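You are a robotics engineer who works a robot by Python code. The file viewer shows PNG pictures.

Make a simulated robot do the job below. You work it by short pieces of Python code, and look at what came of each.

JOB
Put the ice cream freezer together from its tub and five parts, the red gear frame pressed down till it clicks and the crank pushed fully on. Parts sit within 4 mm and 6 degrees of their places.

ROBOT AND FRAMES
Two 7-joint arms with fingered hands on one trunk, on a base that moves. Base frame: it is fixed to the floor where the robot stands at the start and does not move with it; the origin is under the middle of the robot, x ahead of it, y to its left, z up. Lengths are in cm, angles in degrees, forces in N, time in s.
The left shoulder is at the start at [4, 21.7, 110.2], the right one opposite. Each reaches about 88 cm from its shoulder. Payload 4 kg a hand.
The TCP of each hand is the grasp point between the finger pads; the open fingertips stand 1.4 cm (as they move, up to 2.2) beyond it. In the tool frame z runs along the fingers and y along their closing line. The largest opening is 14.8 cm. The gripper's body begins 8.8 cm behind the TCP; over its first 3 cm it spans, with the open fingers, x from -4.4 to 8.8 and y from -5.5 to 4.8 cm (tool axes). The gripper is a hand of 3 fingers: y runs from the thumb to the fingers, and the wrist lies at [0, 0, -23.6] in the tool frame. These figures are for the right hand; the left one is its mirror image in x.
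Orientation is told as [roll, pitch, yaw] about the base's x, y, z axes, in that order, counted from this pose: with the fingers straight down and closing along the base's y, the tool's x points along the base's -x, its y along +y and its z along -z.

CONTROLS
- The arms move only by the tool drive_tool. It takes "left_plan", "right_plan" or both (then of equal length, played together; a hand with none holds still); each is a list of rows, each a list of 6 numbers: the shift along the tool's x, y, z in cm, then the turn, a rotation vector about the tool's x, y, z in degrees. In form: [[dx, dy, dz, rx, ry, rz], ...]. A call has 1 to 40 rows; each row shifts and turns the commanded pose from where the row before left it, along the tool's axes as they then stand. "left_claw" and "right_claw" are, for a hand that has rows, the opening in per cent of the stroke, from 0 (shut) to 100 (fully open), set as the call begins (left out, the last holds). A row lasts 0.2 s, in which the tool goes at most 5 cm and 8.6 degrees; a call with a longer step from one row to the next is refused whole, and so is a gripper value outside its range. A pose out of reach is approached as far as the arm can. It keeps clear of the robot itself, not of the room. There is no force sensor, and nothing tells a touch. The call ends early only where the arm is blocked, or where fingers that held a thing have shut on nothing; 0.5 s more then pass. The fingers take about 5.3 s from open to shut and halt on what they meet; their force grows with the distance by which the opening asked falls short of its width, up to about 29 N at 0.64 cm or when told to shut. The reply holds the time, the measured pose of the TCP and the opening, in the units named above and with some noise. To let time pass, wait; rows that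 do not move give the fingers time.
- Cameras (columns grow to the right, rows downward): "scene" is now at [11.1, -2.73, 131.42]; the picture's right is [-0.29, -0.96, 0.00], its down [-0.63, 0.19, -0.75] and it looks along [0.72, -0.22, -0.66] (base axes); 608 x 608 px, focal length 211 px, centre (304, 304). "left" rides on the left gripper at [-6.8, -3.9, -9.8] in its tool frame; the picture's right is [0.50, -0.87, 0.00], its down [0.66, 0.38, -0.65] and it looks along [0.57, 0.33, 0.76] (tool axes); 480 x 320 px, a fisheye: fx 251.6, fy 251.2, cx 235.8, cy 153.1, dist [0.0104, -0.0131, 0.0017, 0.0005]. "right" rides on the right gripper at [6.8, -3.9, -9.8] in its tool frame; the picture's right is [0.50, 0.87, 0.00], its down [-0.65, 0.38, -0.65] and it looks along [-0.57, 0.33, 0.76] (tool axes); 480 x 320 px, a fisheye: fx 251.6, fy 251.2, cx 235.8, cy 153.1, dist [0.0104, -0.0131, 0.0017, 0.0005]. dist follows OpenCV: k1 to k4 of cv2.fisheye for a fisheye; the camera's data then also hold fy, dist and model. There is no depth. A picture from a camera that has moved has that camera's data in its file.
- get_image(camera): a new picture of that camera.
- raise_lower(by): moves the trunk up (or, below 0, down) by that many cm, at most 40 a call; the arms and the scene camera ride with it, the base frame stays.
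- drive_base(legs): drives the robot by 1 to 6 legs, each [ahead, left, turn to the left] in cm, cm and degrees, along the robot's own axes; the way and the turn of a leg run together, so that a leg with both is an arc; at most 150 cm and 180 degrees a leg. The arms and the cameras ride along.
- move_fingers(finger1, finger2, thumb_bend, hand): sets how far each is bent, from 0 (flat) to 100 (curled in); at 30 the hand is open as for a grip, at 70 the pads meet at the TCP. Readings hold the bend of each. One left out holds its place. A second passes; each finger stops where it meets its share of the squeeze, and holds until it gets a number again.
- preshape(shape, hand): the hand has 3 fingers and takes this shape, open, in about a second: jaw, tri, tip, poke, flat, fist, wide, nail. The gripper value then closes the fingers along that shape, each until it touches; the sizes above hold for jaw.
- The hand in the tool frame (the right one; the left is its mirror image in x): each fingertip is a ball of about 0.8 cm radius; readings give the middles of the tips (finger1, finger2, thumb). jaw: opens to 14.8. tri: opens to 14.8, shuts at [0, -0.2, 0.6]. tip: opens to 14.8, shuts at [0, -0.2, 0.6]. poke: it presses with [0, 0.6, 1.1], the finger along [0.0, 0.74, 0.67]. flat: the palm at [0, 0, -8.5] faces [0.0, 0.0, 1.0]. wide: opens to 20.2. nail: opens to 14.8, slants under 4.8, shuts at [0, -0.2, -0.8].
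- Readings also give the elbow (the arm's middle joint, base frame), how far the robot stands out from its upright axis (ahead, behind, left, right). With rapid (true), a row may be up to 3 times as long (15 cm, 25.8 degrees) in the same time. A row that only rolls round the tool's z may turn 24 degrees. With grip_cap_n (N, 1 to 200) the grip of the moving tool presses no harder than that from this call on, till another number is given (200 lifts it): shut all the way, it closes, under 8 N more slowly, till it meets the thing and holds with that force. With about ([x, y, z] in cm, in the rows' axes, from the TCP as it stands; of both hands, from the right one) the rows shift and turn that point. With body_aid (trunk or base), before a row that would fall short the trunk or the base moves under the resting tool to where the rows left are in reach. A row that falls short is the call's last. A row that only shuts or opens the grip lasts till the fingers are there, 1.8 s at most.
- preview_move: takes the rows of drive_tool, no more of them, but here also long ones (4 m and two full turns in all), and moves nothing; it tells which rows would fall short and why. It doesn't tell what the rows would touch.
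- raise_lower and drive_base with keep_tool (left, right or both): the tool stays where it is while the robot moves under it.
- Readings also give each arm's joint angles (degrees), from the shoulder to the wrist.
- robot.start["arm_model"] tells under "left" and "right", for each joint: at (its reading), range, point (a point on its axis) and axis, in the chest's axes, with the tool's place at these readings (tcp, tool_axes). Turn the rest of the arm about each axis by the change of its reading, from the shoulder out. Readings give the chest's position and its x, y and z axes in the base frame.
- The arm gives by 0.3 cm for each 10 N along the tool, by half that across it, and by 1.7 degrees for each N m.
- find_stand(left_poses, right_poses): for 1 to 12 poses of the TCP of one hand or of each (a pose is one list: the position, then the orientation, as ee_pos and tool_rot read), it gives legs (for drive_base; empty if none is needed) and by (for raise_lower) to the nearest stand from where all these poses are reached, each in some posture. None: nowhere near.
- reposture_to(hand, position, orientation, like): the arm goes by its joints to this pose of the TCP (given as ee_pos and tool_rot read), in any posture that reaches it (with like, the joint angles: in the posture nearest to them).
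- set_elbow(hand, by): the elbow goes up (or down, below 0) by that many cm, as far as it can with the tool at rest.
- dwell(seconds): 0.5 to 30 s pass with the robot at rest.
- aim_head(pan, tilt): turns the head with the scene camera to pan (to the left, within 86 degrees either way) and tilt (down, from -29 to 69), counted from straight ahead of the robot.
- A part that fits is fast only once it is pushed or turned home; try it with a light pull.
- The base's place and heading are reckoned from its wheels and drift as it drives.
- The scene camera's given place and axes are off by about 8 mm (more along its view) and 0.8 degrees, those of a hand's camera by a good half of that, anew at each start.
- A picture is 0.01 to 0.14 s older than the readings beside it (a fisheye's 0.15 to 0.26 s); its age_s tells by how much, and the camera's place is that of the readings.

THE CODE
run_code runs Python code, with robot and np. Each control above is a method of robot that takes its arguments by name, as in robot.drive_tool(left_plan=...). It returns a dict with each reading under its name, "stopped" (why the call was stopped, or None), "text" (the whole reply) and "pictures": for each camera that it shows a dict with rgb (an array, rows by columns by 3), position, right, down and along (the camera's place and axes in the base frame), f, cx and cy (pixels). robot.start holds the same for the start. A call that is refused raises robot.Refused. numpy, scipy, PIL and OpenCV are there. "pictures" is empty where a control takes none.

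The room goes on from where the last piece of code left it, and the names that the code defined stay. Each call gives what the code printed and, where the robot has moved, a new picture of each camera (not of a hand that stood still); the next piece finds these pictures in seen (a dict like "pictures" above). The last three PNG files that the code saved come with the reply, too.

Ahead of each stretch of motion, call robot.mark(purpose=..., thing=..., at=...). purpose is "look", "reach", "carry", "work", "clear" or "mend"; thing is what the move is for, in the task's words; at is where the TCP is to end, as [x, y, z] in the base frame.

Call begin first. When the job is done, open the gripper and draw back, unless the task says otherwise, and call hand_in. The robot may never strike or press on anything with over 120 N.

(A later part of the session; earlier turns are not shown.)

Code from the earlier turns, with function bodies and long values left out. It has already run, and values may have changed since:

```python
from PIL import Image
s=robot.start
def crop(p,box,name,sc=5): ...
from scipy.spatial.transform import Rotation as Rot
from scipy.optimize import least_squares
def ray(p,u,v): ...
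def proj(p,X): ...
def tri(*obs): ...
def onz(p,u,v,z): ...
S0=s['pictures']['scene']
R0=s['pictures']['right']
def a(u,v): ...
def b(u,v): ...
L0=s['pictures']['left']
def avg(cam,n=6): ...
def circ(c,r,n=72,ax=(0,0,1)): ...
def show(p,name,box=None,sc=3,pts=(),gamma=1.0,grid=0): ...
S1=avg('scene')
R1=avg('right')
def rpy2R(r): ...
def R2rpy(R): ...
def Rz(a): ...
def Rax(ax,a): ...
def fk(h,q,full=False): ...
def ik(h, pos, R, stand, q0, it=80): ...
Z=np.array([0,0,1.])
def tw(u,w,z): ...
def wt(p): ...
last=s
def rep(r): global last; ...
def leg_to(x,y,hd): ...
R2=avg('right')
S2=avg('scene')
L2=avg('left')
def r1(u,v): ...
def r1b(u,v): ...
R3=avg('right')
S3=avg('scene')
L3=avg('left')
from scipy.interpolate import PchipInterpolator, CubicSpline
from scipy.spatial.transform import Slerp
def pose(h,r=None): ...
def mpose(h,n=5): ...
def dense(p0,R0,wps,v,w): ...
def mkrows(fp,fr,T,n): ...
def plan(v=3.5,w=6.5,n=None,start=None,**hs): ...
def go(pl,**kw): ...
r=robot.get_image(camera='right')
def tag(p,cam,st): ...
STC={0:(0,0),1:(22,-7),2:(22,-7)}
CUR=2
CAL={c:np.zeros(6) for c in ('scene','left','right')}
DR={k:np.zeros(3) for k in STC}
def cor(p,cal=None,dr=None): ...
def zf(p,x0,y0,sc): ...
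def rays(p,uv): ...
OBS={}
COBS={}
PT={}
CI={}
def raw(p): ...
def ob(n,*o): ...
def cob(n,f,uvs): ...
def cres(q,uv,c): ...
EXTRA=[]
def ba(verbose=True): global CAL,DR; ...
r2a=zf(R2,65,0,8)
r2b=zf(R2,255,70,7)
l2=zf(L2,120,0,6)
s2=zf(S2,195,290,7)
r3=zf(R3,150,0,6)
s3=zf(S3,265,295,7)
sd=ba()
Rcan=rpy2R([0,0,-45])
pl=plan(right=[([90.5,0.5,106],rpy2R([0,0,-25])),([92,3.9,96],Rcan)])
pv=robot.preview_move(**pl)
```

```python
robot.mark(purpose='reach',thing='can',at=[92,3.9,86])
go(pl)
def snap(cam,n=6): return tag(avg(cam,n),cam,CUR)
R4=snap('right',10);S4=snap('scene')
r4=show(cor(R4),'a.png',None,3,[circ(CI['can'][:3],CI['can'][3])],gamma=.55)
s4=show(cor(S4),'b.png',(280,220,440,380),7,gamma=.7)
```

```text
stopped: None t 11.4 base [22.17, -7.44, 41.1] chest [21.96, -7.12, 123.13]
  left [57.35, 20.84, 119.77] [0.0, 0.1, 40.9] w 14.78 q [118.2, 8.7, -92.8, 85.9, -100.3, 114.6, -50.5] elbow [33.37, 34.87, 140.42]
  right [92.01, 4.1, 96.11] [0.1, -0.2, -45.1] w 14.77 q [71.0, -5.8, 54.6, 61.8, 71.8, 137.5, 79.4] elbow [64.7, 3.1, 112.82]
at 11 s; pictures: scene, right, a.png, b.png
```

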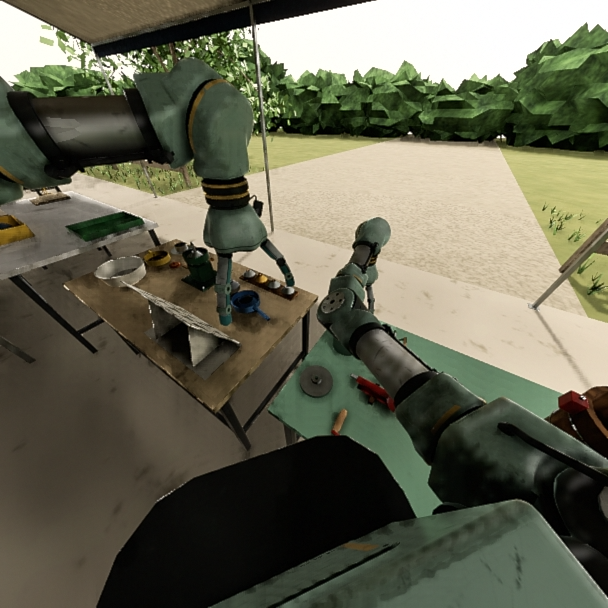

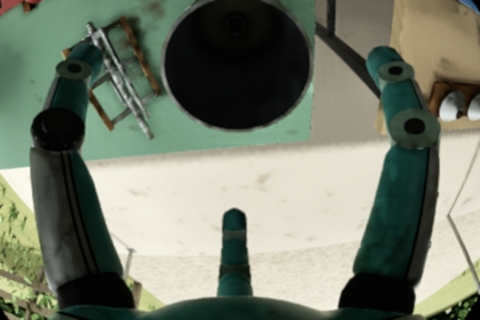

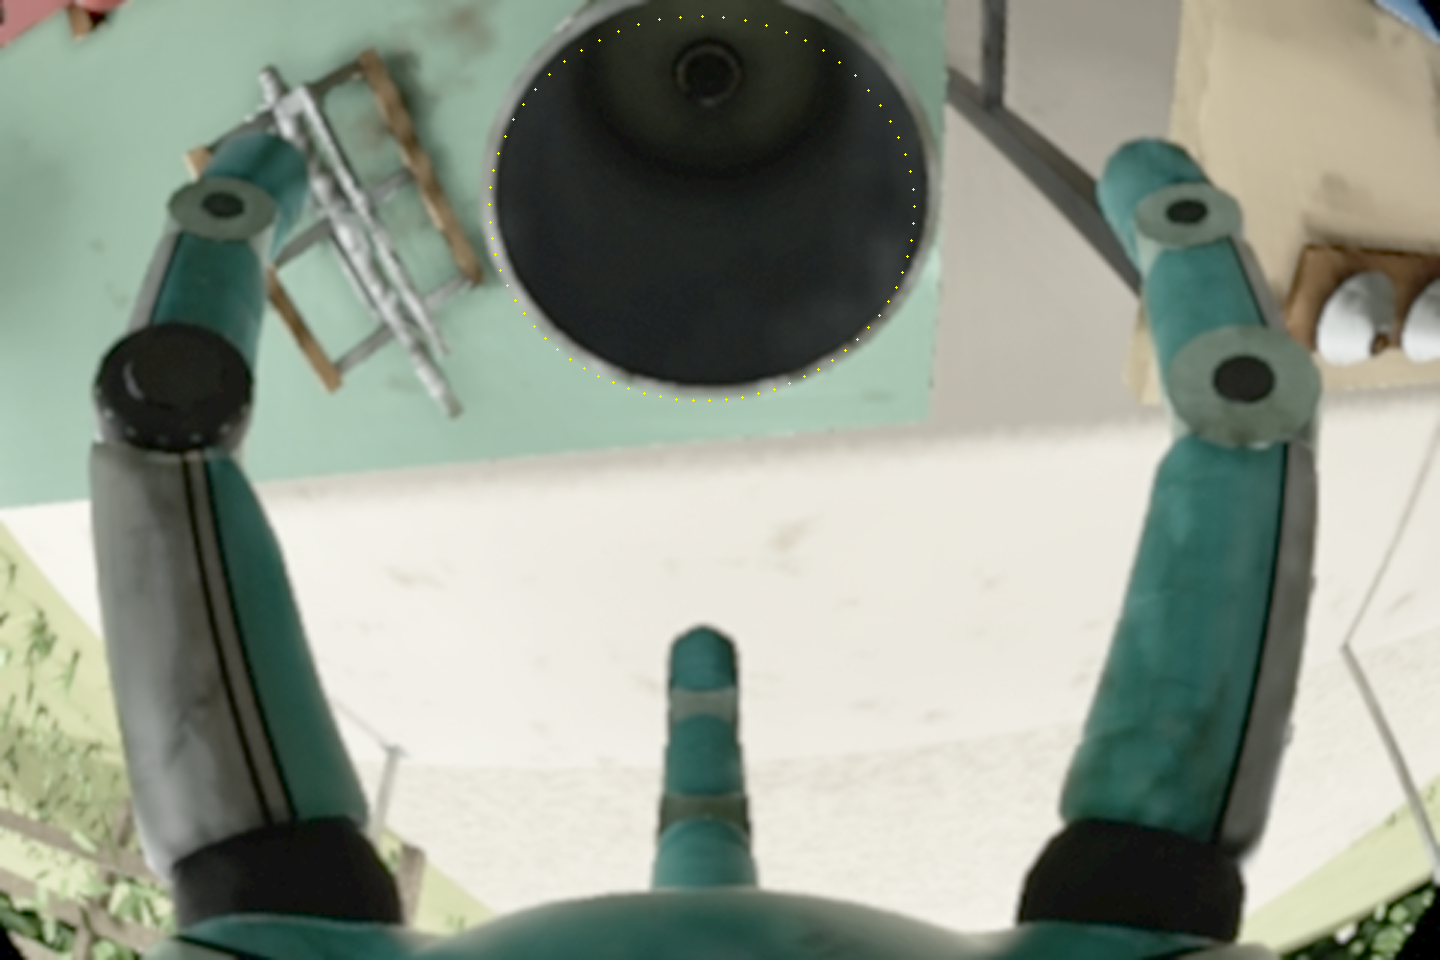

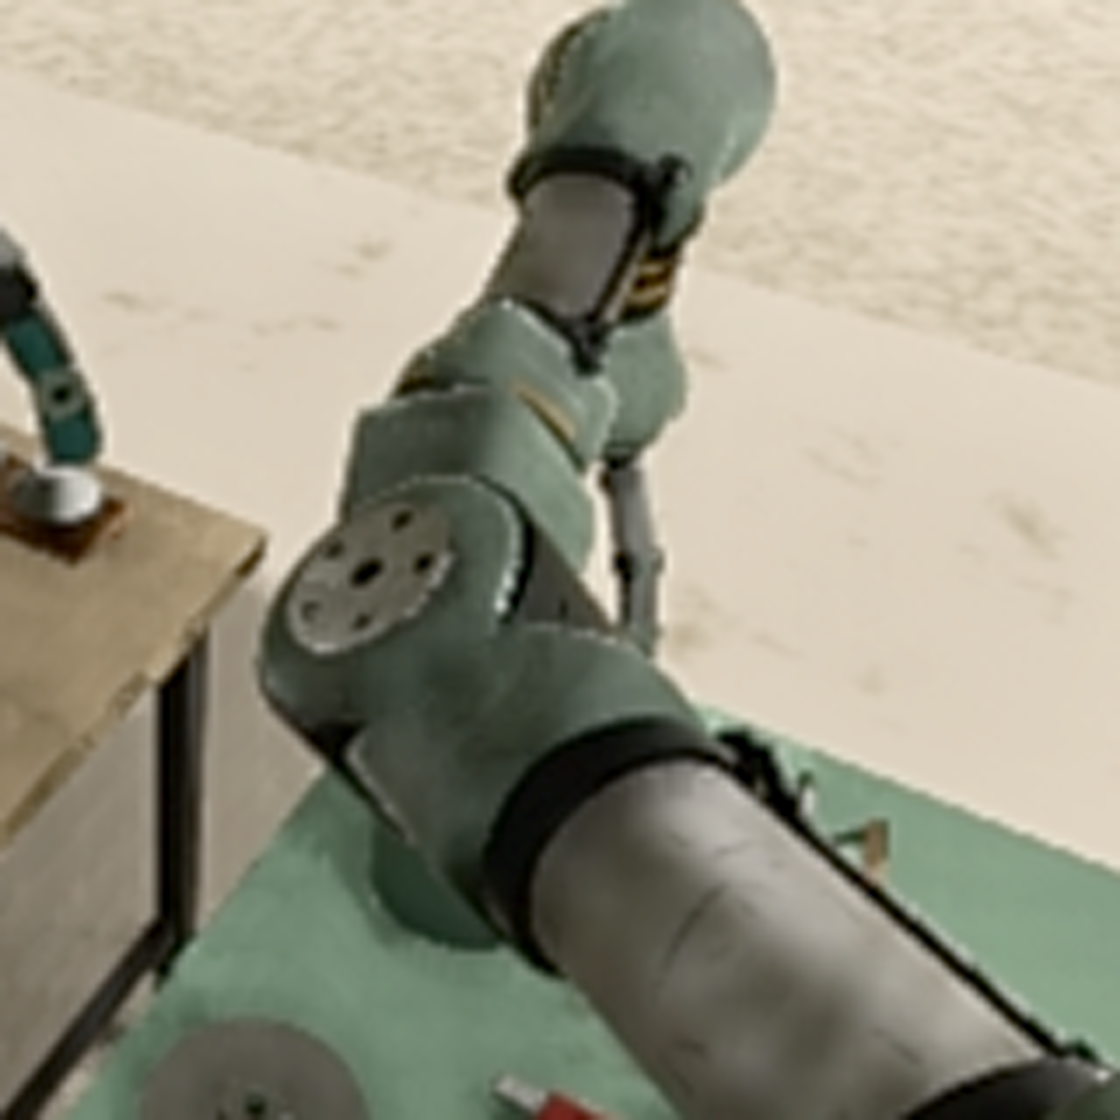

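```python
from scipy.ndimage import map_coordinates, gaussian_filter1d
def edges(p,uv,nrm,rng=4,sign=1,ch=None,thr=3):
    im=p['rgb'].astype(float);g=im.mean(2) if ch is None else im@np.array(ch,float)
    t=np.arange(-rng,rng+.01,.1);out=[]
    for c,n in zip(uv,nrm):
        P=c+t[:,None]*n
        if P.min()<1 or P[:,0].max()>g.shape[1]-2 or P[:,1].max()>g.shape[0]-2: continue
        pr=map_coordinates(g,[P[:,1],P[:,0]],order=1);d=gaussian_filter1d(pr,6,order=1)*10
        d=abs(d) if sign==0 else d*sign;i=d.argmax()
        if d[i]>thr and 2<i<len(t)-3: out.append(P[i])
    return np.array(out)
def cedges(p,c,rng=4,sign=1,ang=None,n=60,**k):
    q=cor(raw(p));t=np.radians(np.concatenate([np.arange(x,y,360/n) for x,y in (ang or [(0,360)])]))
    f=lambda t:proj(q,c[:3]+c[3]*np.c_[np.cos(t),np.sin(t),0*t])
    uv=f(t);tg=f(t+.01)-uv;nr=np.c_[tg[:,1],-tg[:,0]];nr/=np.linalg.norm(nr,axis=1)[:,None]
    nr*=np.sign(((uv-proj(q,c[:3]))*nr).sum(1))[:,None]
    return edges(q,uv,nr,rng,sign,**k)
e=cedges(R4,np.array([91.6,4.1,88,5.45]),rng=6);print(len(e))
COBS['can'].append((R4,e))
ob('dtop',r4(456,415));ob('dbot',r4(265,68));ob('tcFL',r4(931,423));ob('stain',r4(462,24))
ob('d4',r4(334,390),r3(137,293),s3(982,299),s2(640,188));ob('d5',r4(369,52),s3(797,513),s2(573,448))
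sd=ba();print(sd[3])
p,R=pose('right');tips=p+np.array(last['right_fingertips'])@R.T
q=cor(R4)
show(q,'a.png',None,3,[circ(CI['can'][:3],CI['can'][3]),circ(CI['can'][:3],5.65),circ(np.r_[CI['can'][:2],71],1.2)]+[circ(t,.8,30,t-q['position']) for t in tips],gamma=.55)
```

```text
52
pinR [ 75.18 -77.35  93.57] [0.1 0.1]
pinL [ 81.78 -53.14  93.63] [0.1 0.1]
lugRb [ 72.83 -77.91  89.17] [0.1 0.1]
lugLb [ 80.32 -51.37  89.09] [0.3 0.3]
hole [ 71.84 -30.92  72.09] [0.5 0.2 0.1 0.4 0.7]
d1 [ 86.21 -18.07  70.13] [0.1 0.9 0.4 0.8]
d2 [ 85.64 -10.71  77.27] [0.7 0.5 0.3]
d3 [ 99.89 -10.22  77.16] [0.3 0.3 0.6]
dtop [105.38 -13.74  73.69] [0.3 0.8 1.  0.5 0.2]
dbot [ 84.33 -14.09  74.18] [0.9 0.6 0.9 0.2]
tcFL [116.01  12.25  69.8 ] [0.5 0.5 0.7 0.3]
tcNL [55.05 21.   69.41] [0.5 0.5 0.3 0.3]
lid [70.95  9.69 72.26] [0.1 0.9 0.3 0.2 0.4]
shaft [76.24 -1.34 74.36] [0.7 0.6 0.4 0.1 0.1]
hend [64.82 -2.88 70.36] [0.5 0.3 0.4 0.3 0.4]
stain [86.46 -6.04 70.04] [0.4 0.6 0.6 0.9 0.4]
d4 [ 99.86 -17.3   77.14] [0.1 0.1 0.1 0.3]
d5 [ 85.95 -10.72  70.58] [0.  0.4 0.2]
can [91.92  4.24 88.18  5.4 ] [0.26, 0.38, 0.38, 0.94]
scene [ 0.    0.62  1.2   0.16  0.57 -0.43] +- [0.4  0.45 0.41 0.29 0.25 0.21]
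left [-0.03  0.16 -0.39 -0.19 -0.3   0.09] +- [0.26 0.28 0.4  0.28 0.29 0.3 ]
right [-0.04  0.18  0.64 -0.64  0.4  -0.23] +- [0.14 0.24 0.29 0.12 0.17 0.2 ]
{0: array([-0.24,  0.21,  0.55]), 1: array([-0.08,  0.18,  0.61]), 2: array([0., 0., 0.])}
{'can': array([0.09, 0.09, 0.37, 0.04])}
at 11 s; pictures: a.png
```

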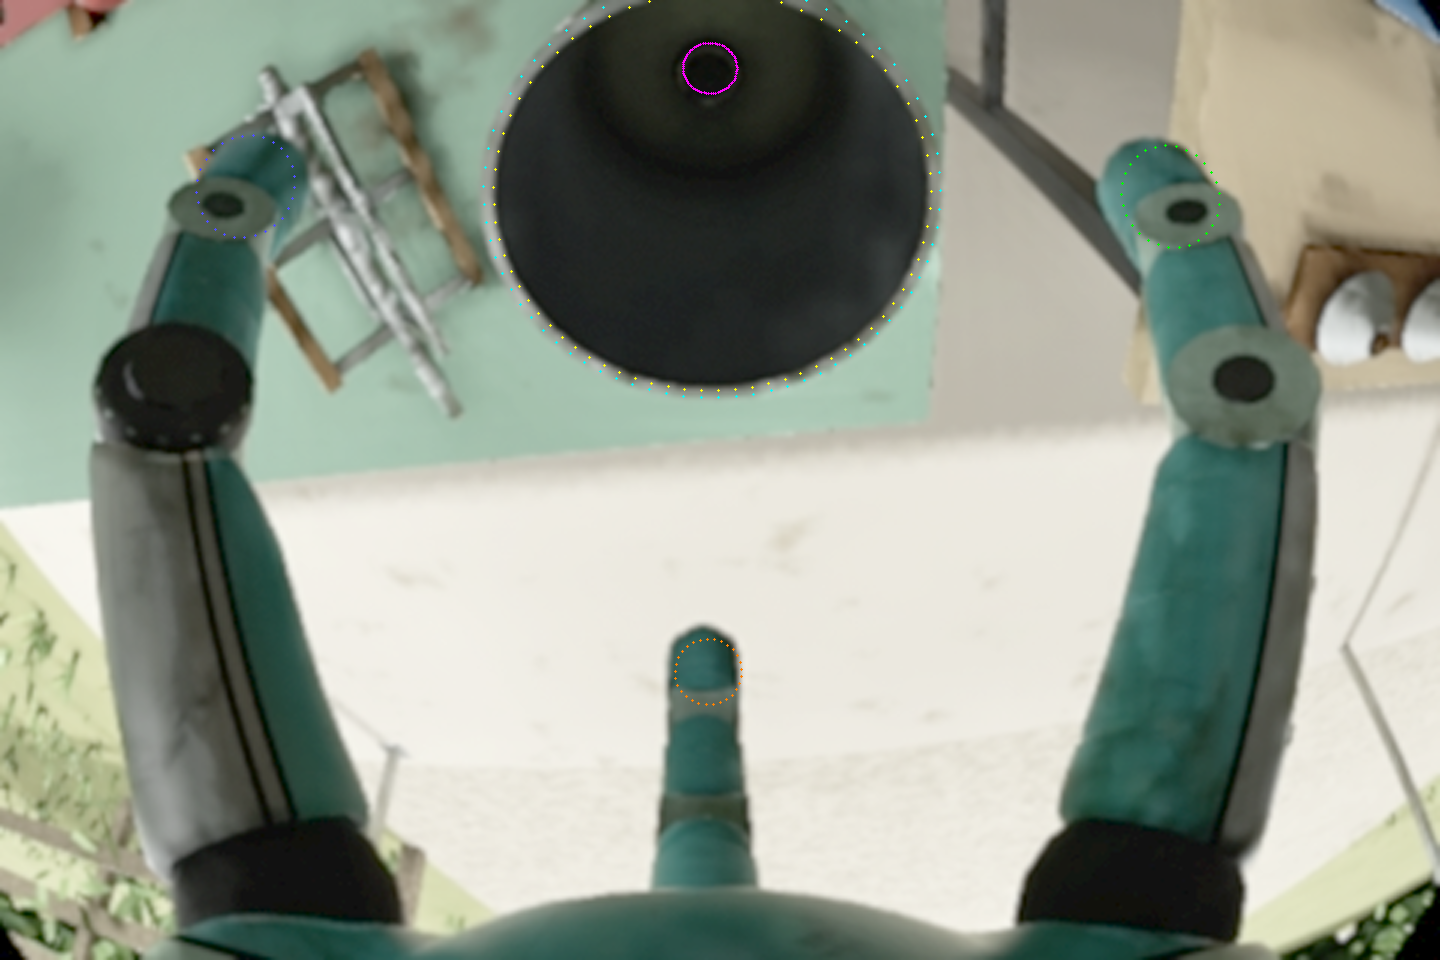

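```python
def mk_tip(P,tipsW,uv,sig=1.2):
    return lambda C,pt,ci,cal:((proj(C(P),tipsW)-np.array(uv))/sig).ravel()
EXTRA.append(mk_tip(R4,tips,[(85.9,60.5),(382.3,61.9),(234,219.6)]))
sd=ba();print(sd[3])
show(R2,'a.png',(40,30,130,110),8,gamma=.8,grid=10)
show(R2,'b.png',(350,30,440,110),8,gamma=.8,grid=10)
show(L0,'c.png',None,3,gamma=.7,grid=20)
```

```text
pinR [ 75.4  -78.94  98.51] [0.3 0.4]
pinL [ 81.72 -54.35  98.68] [0.  0.1]
lugRb [ 73.05 -79.53  94.03] [0.2 0.2]
lugLb [ 80.24 -52.55  94.07] [0.3 0.4]
hole [ 71.51 -31.72  76.62] [0.4 0.5 0.1 0.7 0.3]
d1 [ 85.96 -18.51  74.73] [0.2 0.7 0.4 1. ]
d2 [ 85.26 -11.11  82.07] [0.5 0.7 0.5]
d3 [ 99.72 -10.36  81.86] [0.4 0.3 0.5]
dtop [105.38 -13.83  78.33] [0.2 0.7 0.7 0.6 0.2]
dbot [ 83.9  -14.53  78.83] [0.8 1.2 0.7 0.4]
tcFL [115.85  12.93  74.38] [0.6 0.2 0.5 0.3]
tcNL [53.73 20.74 73.7 ] [0.9 0.7 0.4 0.4]
lid [69.93  9.26 76.98] [0.9 0.9 0.2 0.7 0.5]
shaft [75.55 -1.65 78.89] [1.  0.8 0.5 0.3 0.1]
hend [63.94 -3.3  74.84] [1.5 0.8 0.4 0.5 0.4]
stain [85.95 -6.29 74.59] [0.2 0.8 0.5 0.7 0.1]
d4 [ 99.8  -17.56  81.86] [0.1 0.1 0.1 0.4]
d5 [ 85.48 -11.03  75.22] [0.  0.4 0.4]
can [91.35  4.27 92.97  5.58] [0.61, 0.33, 0.55, 0.98]
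scene [-0.22 -1.27 -3.88  0.97  0.27 -1.2 ] +- [0.41 0.82 0.9  0.35 0.27 0.26]
left [-0.08  1.42 -2.32 -2.48 -0.2  -0.46] +- [0.27 1.04 0.97 0.99 0.3  0.38]
right [-0.36  3.06 -3.96 -0.77  1.2  -0.88] +- [0.16 0.75 0.89 0.13 0.22 0.25]
{0: array([-0.24, -1.01,  0.34]), 1: array([ 0.41, -0.75,  0.4 ]), 2: array([0., 0., 0.])}
{'can': array([0.13, 0.1 , 1.14, 0.05])}
at 11 s; pictures: a.png, b.png, c.png
```

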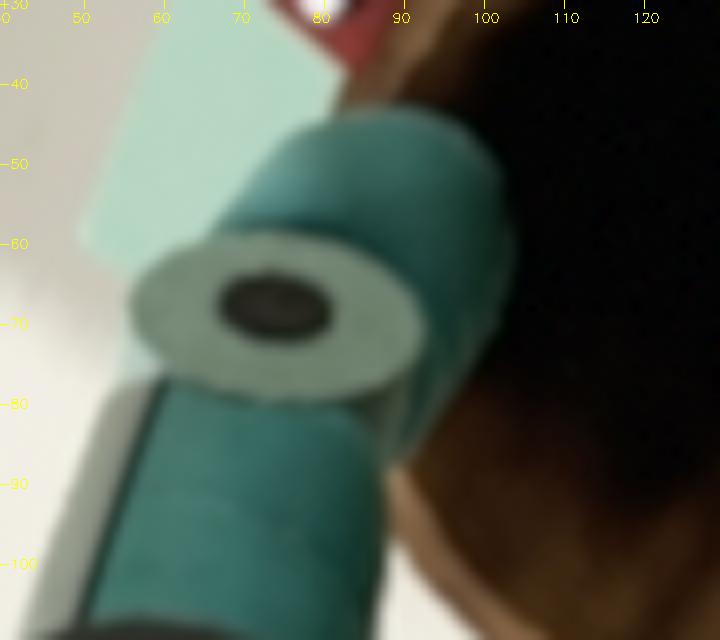

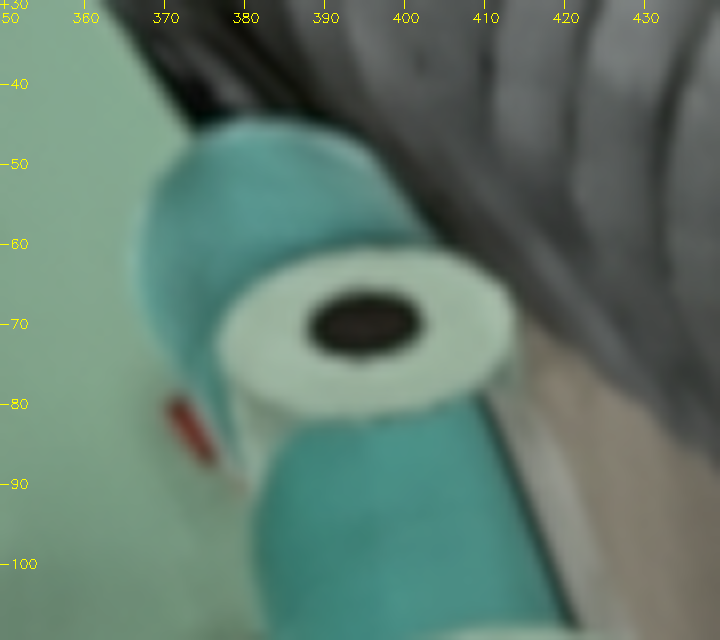

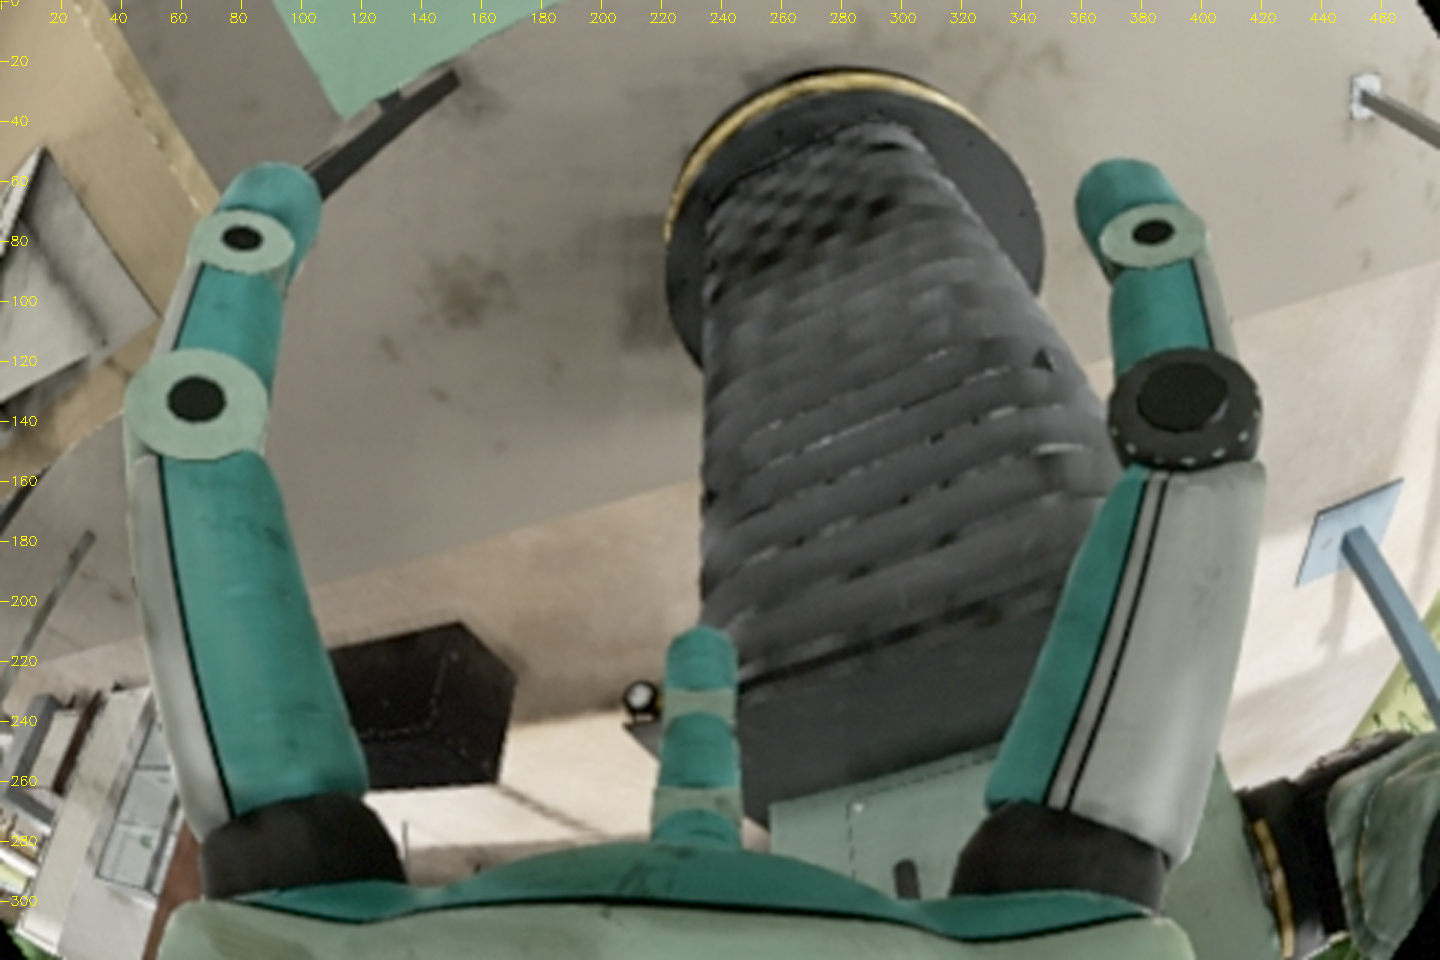

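```python
EXTRA.clear()
EXTRA.append(mk_tip(R4,tips,[(382.5,61.7),(234,219.8),(86.3,60.0)]))
tag(L0,'left',0);p,R=pose('left',s);tl=p+np.array(s['left_fingertips'])@R.T
print(proj(L0,tl))
EXTRA.append(mk_tip(L0,tl,[(89.8,70.2),(233.3,219.8),(374.8,69)]))
ob('tcNL',(L0,114.6,39.6))
CAL={c:np.zeros(6) for c in ('scene','left','right')};DR={k:np.zeros(3) for k in STC};CI['can']=np.array([92,4.2,88,5.4])
e=cedges(R4,np.array([91.75,4.2,88.2,5.4]),rng=5)
for k in range(3):
    c=least_squares(lambda c:cres(R4,e,np.r_[c[:2],88.2,c[2]]),[92,4,5.4],loss='soft_l1',f_scale=.3);e=e[abs(c.fun)<.9]
print(len(e),c.x,c.fun.std())
COBS['can'][-1]=(R4,e)
sd=ba();print(sd[3])
```

```text
[[ 87.12  73.83]
 [236.2  226.99]
 [384.23  73.59]]
34 [91.26  4.33  5.45] 0.2530667034031298
pinR [ 75.33 -77.65  94.04] [0.1 0.2]
pinL [ 81.83 -53.36  94.09] [0.1 0.2]
lugRb [ 72.99 -78.22  89.62] [0. 0.]
lugLb [ 80.36 -51.6   89.54] [0.2 0.3]
hole [ 71.85 -31.12  72.38] [0.4 0.4 0.1 0.6 0.6]
d1 [ 86.18 -18.2   70.44] [0.  1.  0.5 0.9]
d2 [ 85.59 -10.83  77.61] [0.6 0.4 0.2]
d3 [ 99.89 -10.26  77.44] [0.3 0.4 0.5]
dtop [105.42 -13.77  73.97] [0.2 0.7 0.9 0.6 0.2]
dbot [ 84.25 -14.19  74.47] [0.8 0.7 1.  0.4]
tcFL [116.1   12.4   69.97] [0.4 0.3 0.6 0.3]
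tcNL [54.78 20.96 69.61] [0.6 0.3 0.4 0.1 0.9]
lid [70.84  9.6  72.45] [0.5 1.  0.5 0.3 0.6]
shaft [76.13 -1.42 74.62] [0.6 0.6 0.4 0.2 0.2]
hend [64.69 -3.03 70.57] [0.3 0.1 0.4 0.4 0.5]
stain [86.38 -6.1  70.26] [0.3 0.6 0.6 0.9 0.2]
d4 [ 99.87 -17.37  77.45] [0.1 0.1 0.1 0.2]
d5 [ 85.85 -10.78  70.88] [0.  0.3 0.3]
can [91.9   4.27 88.47  5.43] [0.33, 0.36, 0.37, 0.27]
scene [-0.05  0.53  0.65  0.21  0.53 -0.6 ] +- [0.37 0.41 0.25 0.28 0.23 0.17]
left [ 0.67  0.02 -0.73 -0.67 -0.96 -0.  ] +- [0.22 0.16 0.14 0.2  0.25 0.21]
right [ 0.02  0.42  0.18 -0.6   0.41 -0.37] +- [0.06 0.05 0.07 0.1  0.09 0.15]
{0: array([-0.17, -0.12,  0.58]), 1: array([-0.01, -0.15,  0.72]), 2: array([0., 0., 0.])}
{'can': array([0.05, 0.04, 0.13, 0.03])}
at 11 s; pictures: none, as the robot has not moved
```

```python
robot.mark(purpose='reach',thing='can',at=[91.9,4.27,86.5])
go(plan(v=2.5,right=[([91.9,4.27,92],Rcan),([91.9,4.27,86.5],Rcan)]),right_claw=92)
ZR=[[0,0,0,0,0,0]]
r=go(dict(right_plan=ZR),right_claw=0,grip_cap_n=22);print(r['text'])
R5=snap('right')
r5=show(cor(R5),'a.png',None,3,[circ(CI['can'][:3],CI['can'][3]),circ(np.r_[CI['can'][:2],72],1.3)],gamma=.55)
```

```text
stopped: None t 12.7 base [22.17, -7.44, 41.1] chest [21.95, -7.12, 123.13]
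  left [57.33, 20.9, 119.68] [0.0, 0.1, 40.9] w 14.78 q [118.2, 8.7, -92.8, 85.9, -100.3, 114.6, -50.5] elbow [33.37, 34.87, 140.42]
  right [91.65, 3.89, 86.52] [0.0, 0.4, -45.0] w 13.45 q [61.9, -4.1, 53.2, 57.4, 89.5, 124.2, 92.6] elbow [63.84, 0.98, 107.87]
stopped: None t 15.2 base [22.17, -7.44, 41.1] chest [21.97, -7.11, 123.13]
  left [57.34, 20.9, 119.67] [0.0, 0.1, 40.9] w 14.78 q [118.2, 8.7, -92.8, 85.9, -100.3, 114.6, -50.5] elbow [33.37, 34.87, 140.42]
  right [91.66, 3.93, 86.53] [0.0, 0.4, -45.0] w 10.96 q [61.9, -4.1, 53.2, 57.3, 89.5, 124.2, 92.6] elbow [63.97, 1.11, 107.58]
t: 15.2
left_ee_pos: [57.34, 20.9, 119.67]
left_tool_rot: [0.0, 0.1, 40.9]
left_grip_width: 14.78
left_shape: jaw
left_bend: [30.0, 30.0, 30.0]
left_fingertips: [[-7.12, 4.13, 0.62], [7.13, 4.08, 0.53], [0.0, -8.22, 0.53]]
left_joint angles: [118.2, 8.7, -92.8, 85.9, -100.3, 114.6, -50.5]
left_elbow: [33.37, 34.87, 140.42]
right_ee_pos: [91.66, 3.93, 86.53]
right_tool_rot: [0.0, 0.4, -45.0]
right_grip_width: 10.96
right_shape: jaw
right_bend: [39.0, 41.0, 41.0]
right_fingertips: [[5.71, 3.31, 0.6], [-5.46, 3.09, 0.61], [-0.06, -5.87, 0.61]]
right_joint angles: [61.9, -4.1, 53.2, 57.3, 89.5, 124.2, 92.6]
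right_elbow: [63.97, 1.11, 107.58]
right joints allow a turn about the tool's z of: [70.0, -260.0]
trunk travel left (down, up): [-40.2, 10.4]
robot x, y, heading: [22.17, -7.44, 41.1]
stands out: [65.4, 27.6, 30.1, 44.8]
chest position: [21.97, -7.11, 123.13]
chest axes: [[0.7548, 0.6559, -0.0027], [-0.6559, 0.7548, 0.0004], [0.0023, 0.0014, 1.0]]
head pan, tilt: [-16.8, 41.4]
at 15 s; pictures: scene, right, a.png
```

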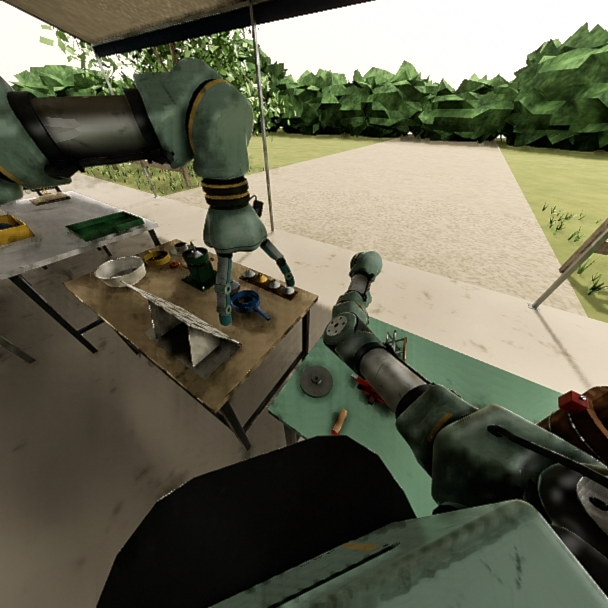

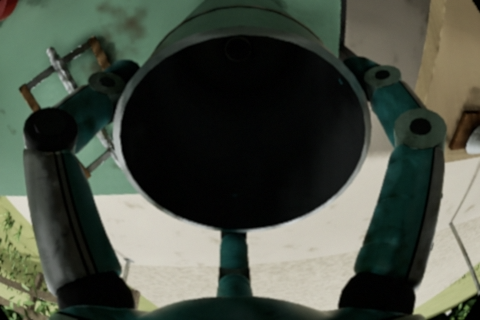

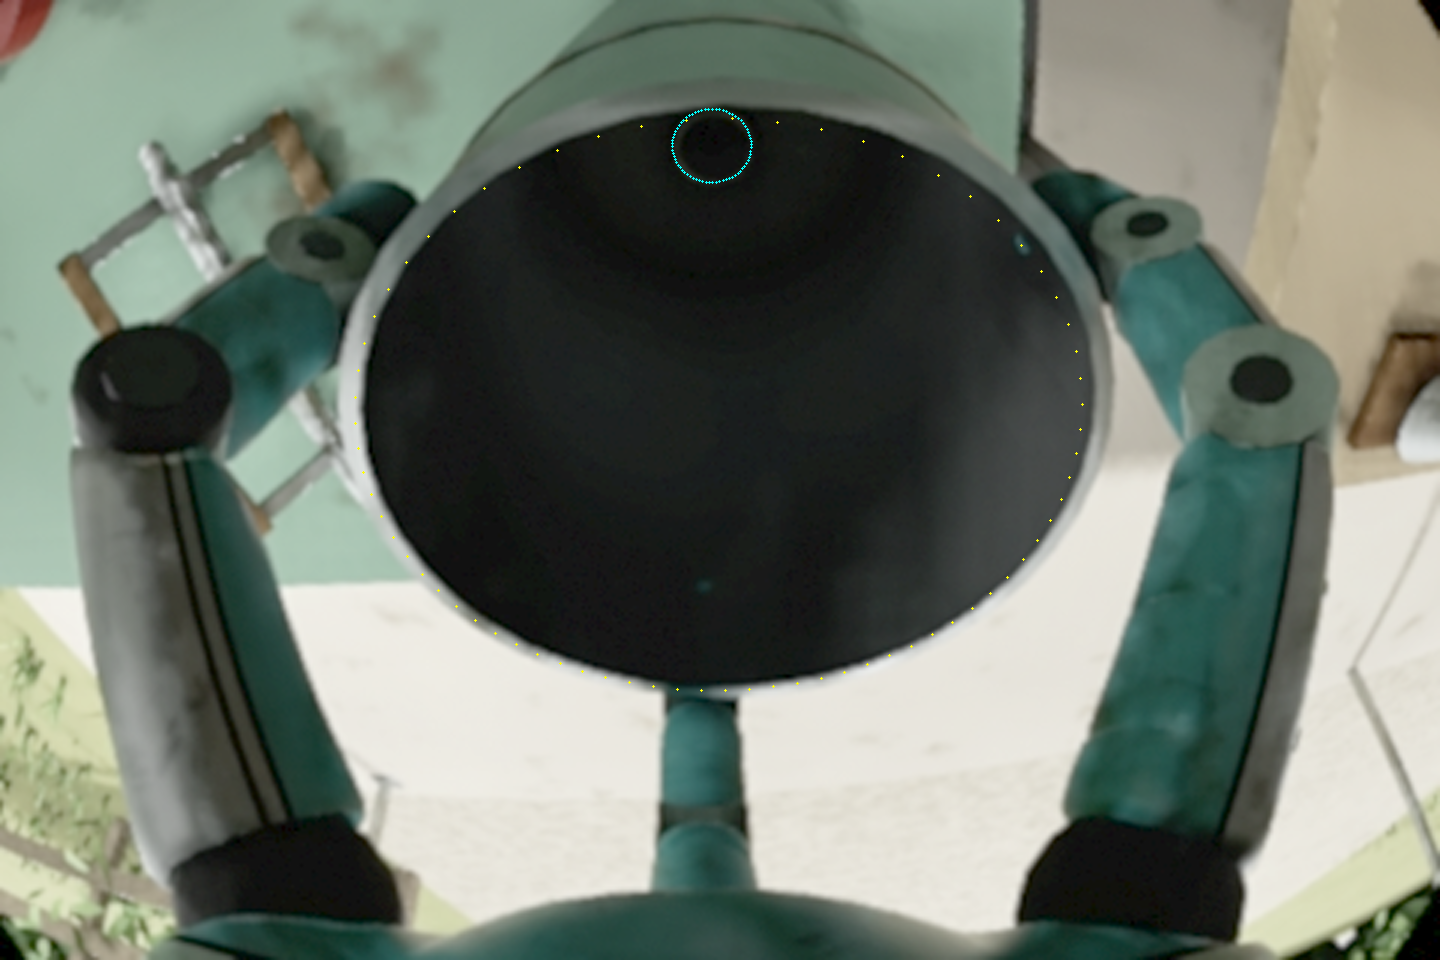

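```python
def tipc(h):
    t=np.array(last[h+'_fingertips']);c=least_squares(lambda c:np.hypot(t[:,0]-c[0],t[:,1]-c[1])-c[2],[0,0,5]).x;return c
p,R=pose('right');c=tipc('right');print(c,p+R@np.r_[c[:2],.6])
e=cedges(R5,CI['can'],rng=7,thr=2);q=cor(R5)
for k in range(3):
    f=least_squares(lambda c:cres(q,e,c),CI['can'],loss='soft_l1',f_scale=.3) if 0 else least_squares(lambda c:cres(q,e,np.r_[c,5.43]),CI['can'][:3],loss='soft_l1',f_scale=.3);e=e[abs(f.fun)<1.2]
print(len(e),f.x,f.fun.std())
can_top_t=R.T@(f.x-p);can_ax_t=R.T@Z;print(can_top_t,can_ax_t)
Rg=R.copy();pg=p.copy()
TC=(PT['pinR']+PT['pinL'])/2;LD=PT['pinL']-PT['pinR'];LD[2]=0;LD/=np.linalg.norm(LD);print(TC,LD)
wp=np.r_[(TC+13*LD)[:2],115]
pl=plan(right=[(p+[0,0,6],R),(p+[-2,-10,21],R),([86,-32,115],R),(wp,R)])
print(robot.preview_move(**pl)['text'],len(pl['right_plan']))
```

```text
[0.18 0.38 6.26] [91.8   4.33 85.93]
58 [91.78  4.45 88.5 ] 0.2141859318992406
[ 0.29  0.46 -1.97] [ 0.01  0.   -1.  ]
[ 78.58 -65.5   94.06] [0.26 0.97 0.  ]
every row is in reach
right fingertips at the last pose, as now bent (base frame): [[80.2, -46.2, 114.4], [88.0, -54.2, 114.4], [77.8, -56.8, 114.4]] 23
at 15 s; pictures: scene
```

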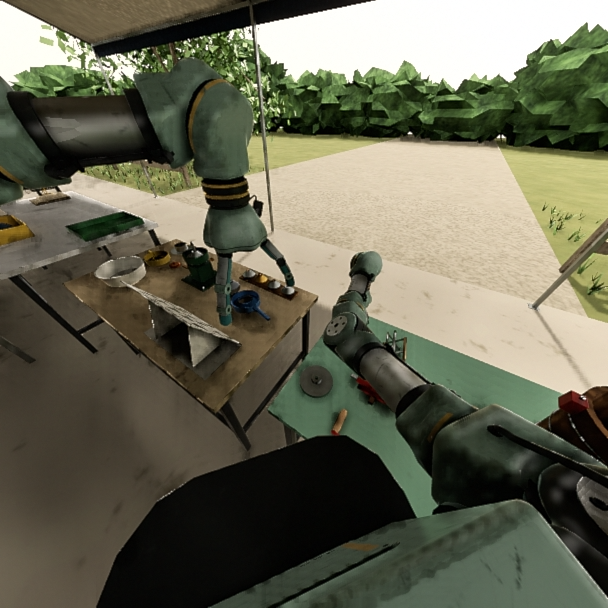

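```python
robot.mark(purpose='carry',thing='can',at=[float(TC[0]),float(TC[1]),89])
r=go(pl);print(r['right_fingertips'])
R6=snap('right',8);S6=snap('scene')
def cancirc(h='right'):
    p,R=pose(h);t=p+R@can_top_t;ax=R@can_ax_t
    return [circ(t,5.43,72,ax),circ(t-18.5*ax,5.6,72,ax),circ(t-16.5*ax,1.3,30,ax)]
r6=show(cor(R6),'a.png',None,3,cancirc()+[[PT['pinR'],PT['pinL'],np.r_[TC[:2],72]]],gamma=.55)
```

```text
stopped: stopped in row 7 (right hand): the held thing left the tool; the commanded pose is now the measured one t 17.0 base [22.17, -7.44, 41.1] chest [21.94, -7.14, 123.13]
  left [57.32, 20.88, 119.68] [0.0, 0.1, 40.9] w 14.78 q [118.2, 8.7, -92.8, 85.9, -100.3, 114.6, -50.6] elbow [33.37, 34.87, 140.42]
  right [90.16, -2.26, 104.29] [0.2, 0.5, -44.9] w 3.83 q [81.9, -8.7, 65.9, 76.9, 48.3, 142.7, 56.1] elbow [64.62, 4.94, 119.2]
[[2.2, 1.34, 0.6], [-2.06, 1.2, 0.61], [-0.04, -2.95, 0.58]]
at 18 s; pictures: scene, right, a.png
```

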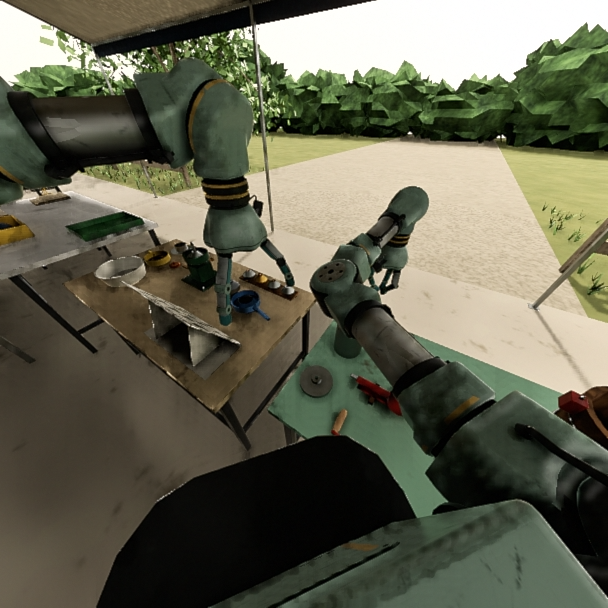

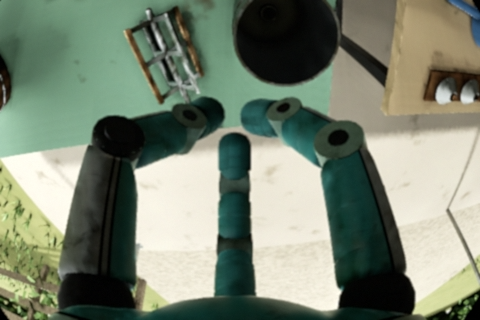

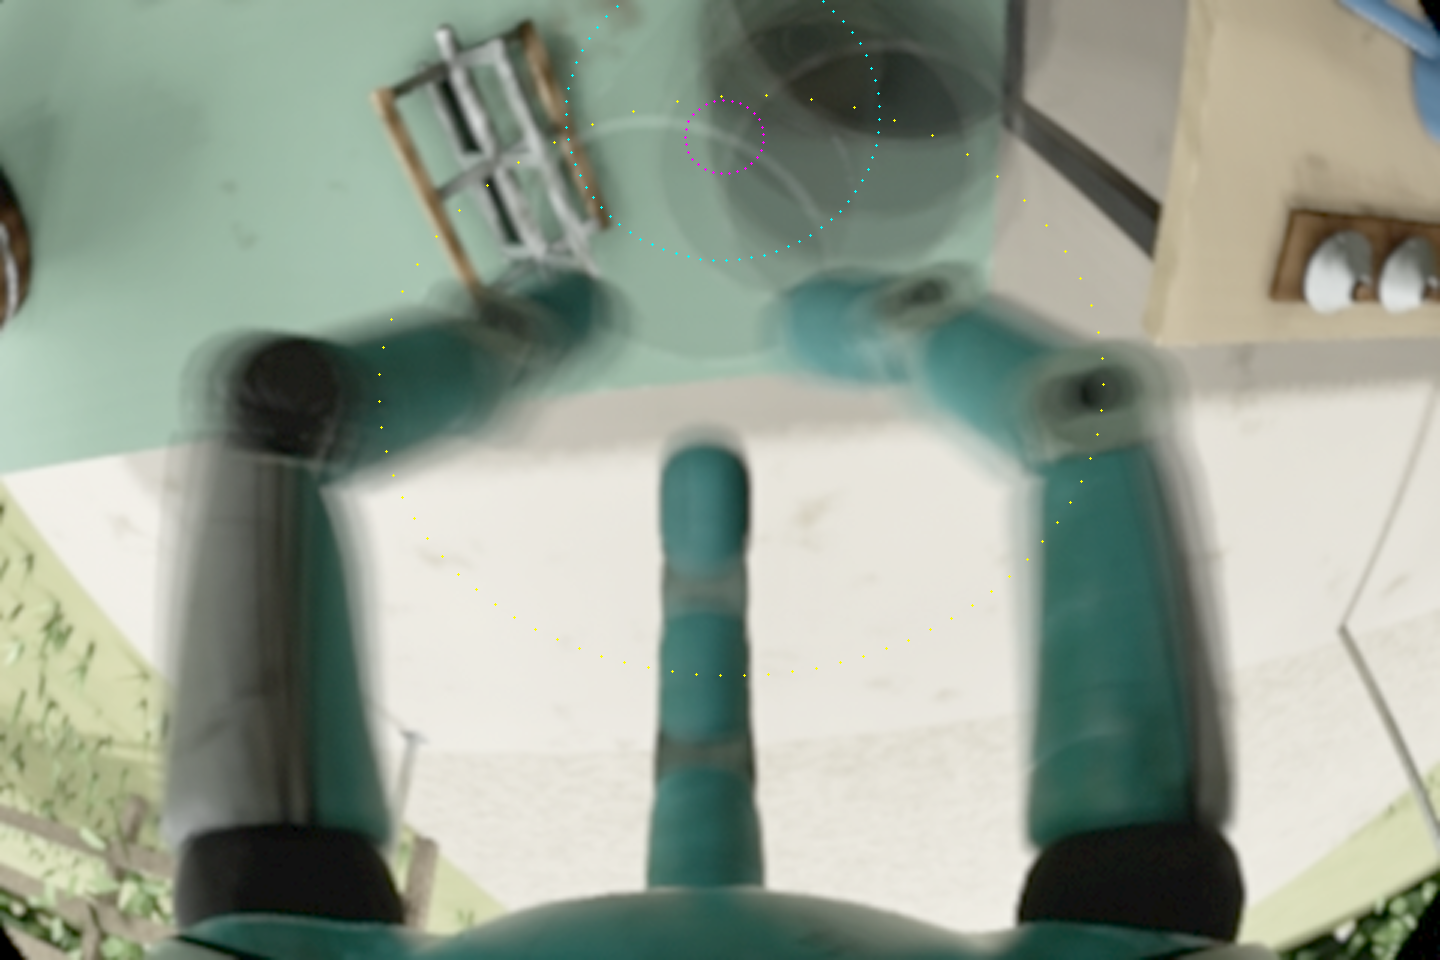

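```python
print(r['text'])
Image.fromarray(r['pictures']['right']['rgb']).resize((960,640)).save('b.png') if r['pictures'] else None
A1=snap('right',2);R6=snap('right',6)
print(np.abs(A1['rgb'].astype(float)-R6['rgb']).mean())
r6=show(cor(R6),'a.png',None,3,[circ(CI['can'][:3],5.43)],gamma=.55)
```

```text
t: 17.0
left_ee_pos: [57.32, 20.88, 119.68]
left_tool_rot: [0.0, 0.1, 40.9]
left_grip_width: 14.78
left_shape: jaw
left_bend: [30.0, 30.0, 30.0]
left_fingertips: [[-7.12, 4.13, 0.62], [7.13, 4.08, 0.53], [0.0, -8.22, 0.53]]
left_joint angles: [118.2, 8.7, -92.8, 85.9, -100.3, 114.6, -50.6]
left_elbow: [33.37, 34.87, 140.42]
right_ee_pos: [90.16, -2.26, 104.29]
right_tool_rot: [0.2, 0.5, -44.9]
right_grip_width: 3.83
right_shape: jaw
right_bend: [61.0, 62.0, 59.0]
right_fingertips: [[2.2, 1.34, 0.6], [-2.06, 1.2, 0.61], [-0.04, -2.95, 0.58]]
right_joint angles: [81.9, -8.7, 65.9, 76.9, 48.3, 142.7, 56.1]
right_elbow: [64.62, 4.94, 119.2]
right joints allow a turn about the tool's z of: [130.0, -280.0]
trunk travel left (down, up): [-40.1, 10.5]
robot x, y, heading: [22.17, -7.44, 41.1]
stands out: [60.8, 27.6, 30.1, 47.1]
chest position: [21.94, -7.14, 123.13]
chest axes: [[0.7548, 0.6559, -0.0023], [-0.6559, 0.7548, 0.0004], [0.002, 0.0012, 1.0]]
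head pan, tilt: [-16.8, 41.4]
stopped in row 7 (right hand): the held thing left the tool; the commanded pose is now the measured one
2.980277777777778
at 18 s; pictures: a.png
```

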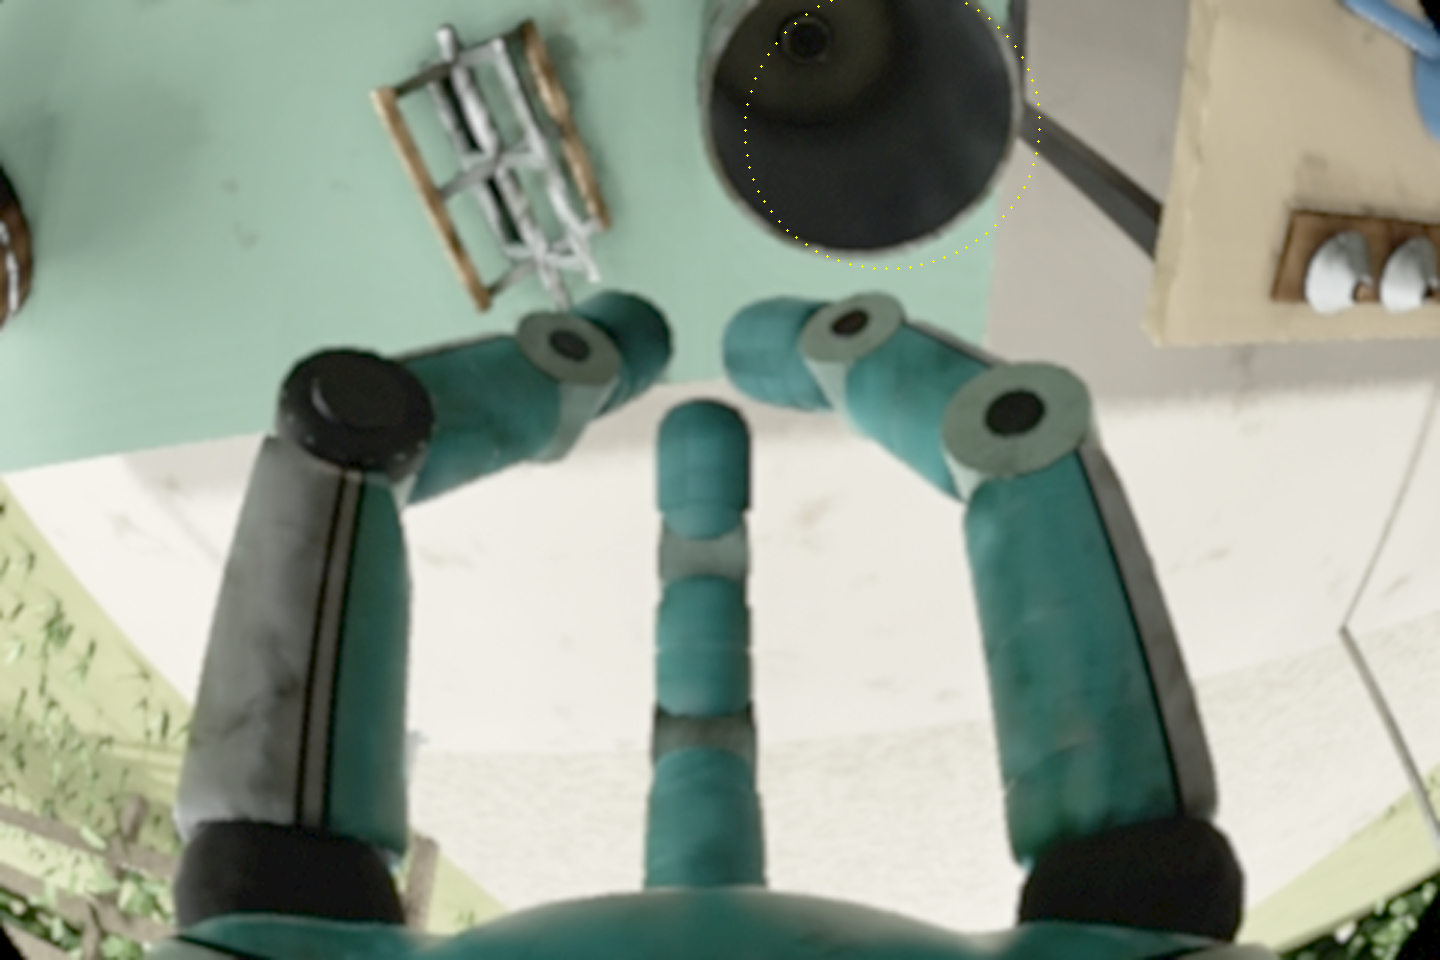

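```python
def fitc(P,c0,r,fixz=False,**k):
    q=cor(P);c=np.array(c0[:3],float)
    for rng in (k.pop('rng',7),3):
        e=cedges(P,np.r_[c,r],rng=rng,**k)
        for i in range(3):
            f=least_squares(lambda x:cres(q,e,np.r_[x[:2],c0[2] if fixz else x[2],r]),c,loss='soft_l1',f_scale=.3);keep=abs(f.fun)<max(.8,2*f.fun.std());e=e[keep]
        c=f.x
    print('fit',c,len(e),f.fun.std().round(2));return c,e
q=cor(R6)
c0=least_squares(lambda x:cres(q,np.array([r6(*k)[1:] for k in ((707,95),(1015,95),(860,250),(750,200),(975,200))]),np.r_[x,88.5,5.43]),[91,4]).x
c,e=fitc(R6,np.r_[c0,88.5],5.43,rng=3)
print(tri((q,*r6(445,24)[1:]),(cor(R3),*r3(568,211)[1:])),PT['dbot'])
o,d=ray(*r5(720,18));t=np.linspace(5,25,2000);X=o+t[:,None]*d;rr=np.hypot(X[:,0]-91.78,X[:,1]-4.45);print('bead',X[np.argmax(rr<5.6)])
# finger joints in the tool frame while gripping
for uv in ((1261,379),(1146,224),(1240,850)):
    o,d=ray(*r5(*uv));o=Rg.T@(o-pg);d=Rg.T@d;n=np.array([.5,-.866,0]);X=o+d*(1.0-o@n)/(d@n);print('r,z',X@[.866,.5,0],X[2])
```

```text
fit [90.89  3.18 88.79] 40 0.81
(array([ 84.3 , -14.4 ,  75.36]), [0.08, 0.08]) [ 84.25 -14.19  74.47]
bead [86.33  5.75 82.65]
r,z 6.8305095466814185 -4.967540461052795
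r,z 7.1260756249596025 -1.8087468168184557
r,z 4.777660665449362 -8.823830467226381
at 18 s; pictures: none, as the robot has not moved
```

```python
c,e=fitc(R6,np.r_[c0,88.5],5.43,fixz=True,rng=3,ang=[(-120,110)])
robot.mark(purpose='mend',thing='can',at=[float(c[0]),float(c[1]),85])
rep(robot.preshape(shape='tri',hand='right'))
r=go(plan(v=3,right=[([c[0],c[1],94],Rcan),([c[0],c[1],88.5],Rcan)]),right_claw=92,grip_cap_n=200)
R7=snap('right');c,e=fitc(R7,np.r_[c[:2],88.5],5.43,thr=2)
r7=show(cor(R7),'a.png',None,2,[circ(c,5.43)],gamma=.55)
```

```text
fit [90.99  3.24 88.5 ] 24 0.39
stopped: None t 19.0 base [22.17, -7.44, 41.1] chest [21.95, -7.12, 123.13]
  left [57.33, 20.9, 119.67] [0.0, 0.1, 40.9] w 14.78 q [118.2, 8.7, -92.8, 85.9, -100.3, 114.6, -50.5] elbow [33.37, 34.87, 140.42]
  right [90.18, -2.26, 104.29] [0.1, 0.3, -44.9] w 14.11 q [81.9, -8.7, 65.9, 76.7, 48.1, 142.7, 56.1] elbow [64.9, 5.25, 119.17]
stopped: None t 21.2 base [22.17, -7.44, 41.1] chest [21.95, -7.12, 123.13]
  left [57.33, 20.9, 119.68] [0.0, 0.1, 40.9] w 14.78 q [118.2, 8.7, -92.8, 85.9, -100.3, 114.6, -50.5] elbow [33.37, 34.87, 140.42]
  right [90.94, 3.0, 88.74] [0.2, 0.2, -45.0] w 13.63 q [61.3, -5.2, 51.0, 63.9, 84.7, 132.2, 84.9] elbow [63.55, 1.43, 107.06]
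fit [90.83  3.46 88.25] 58 0.18
at 21 s; pictures: scene, right, a.png
```

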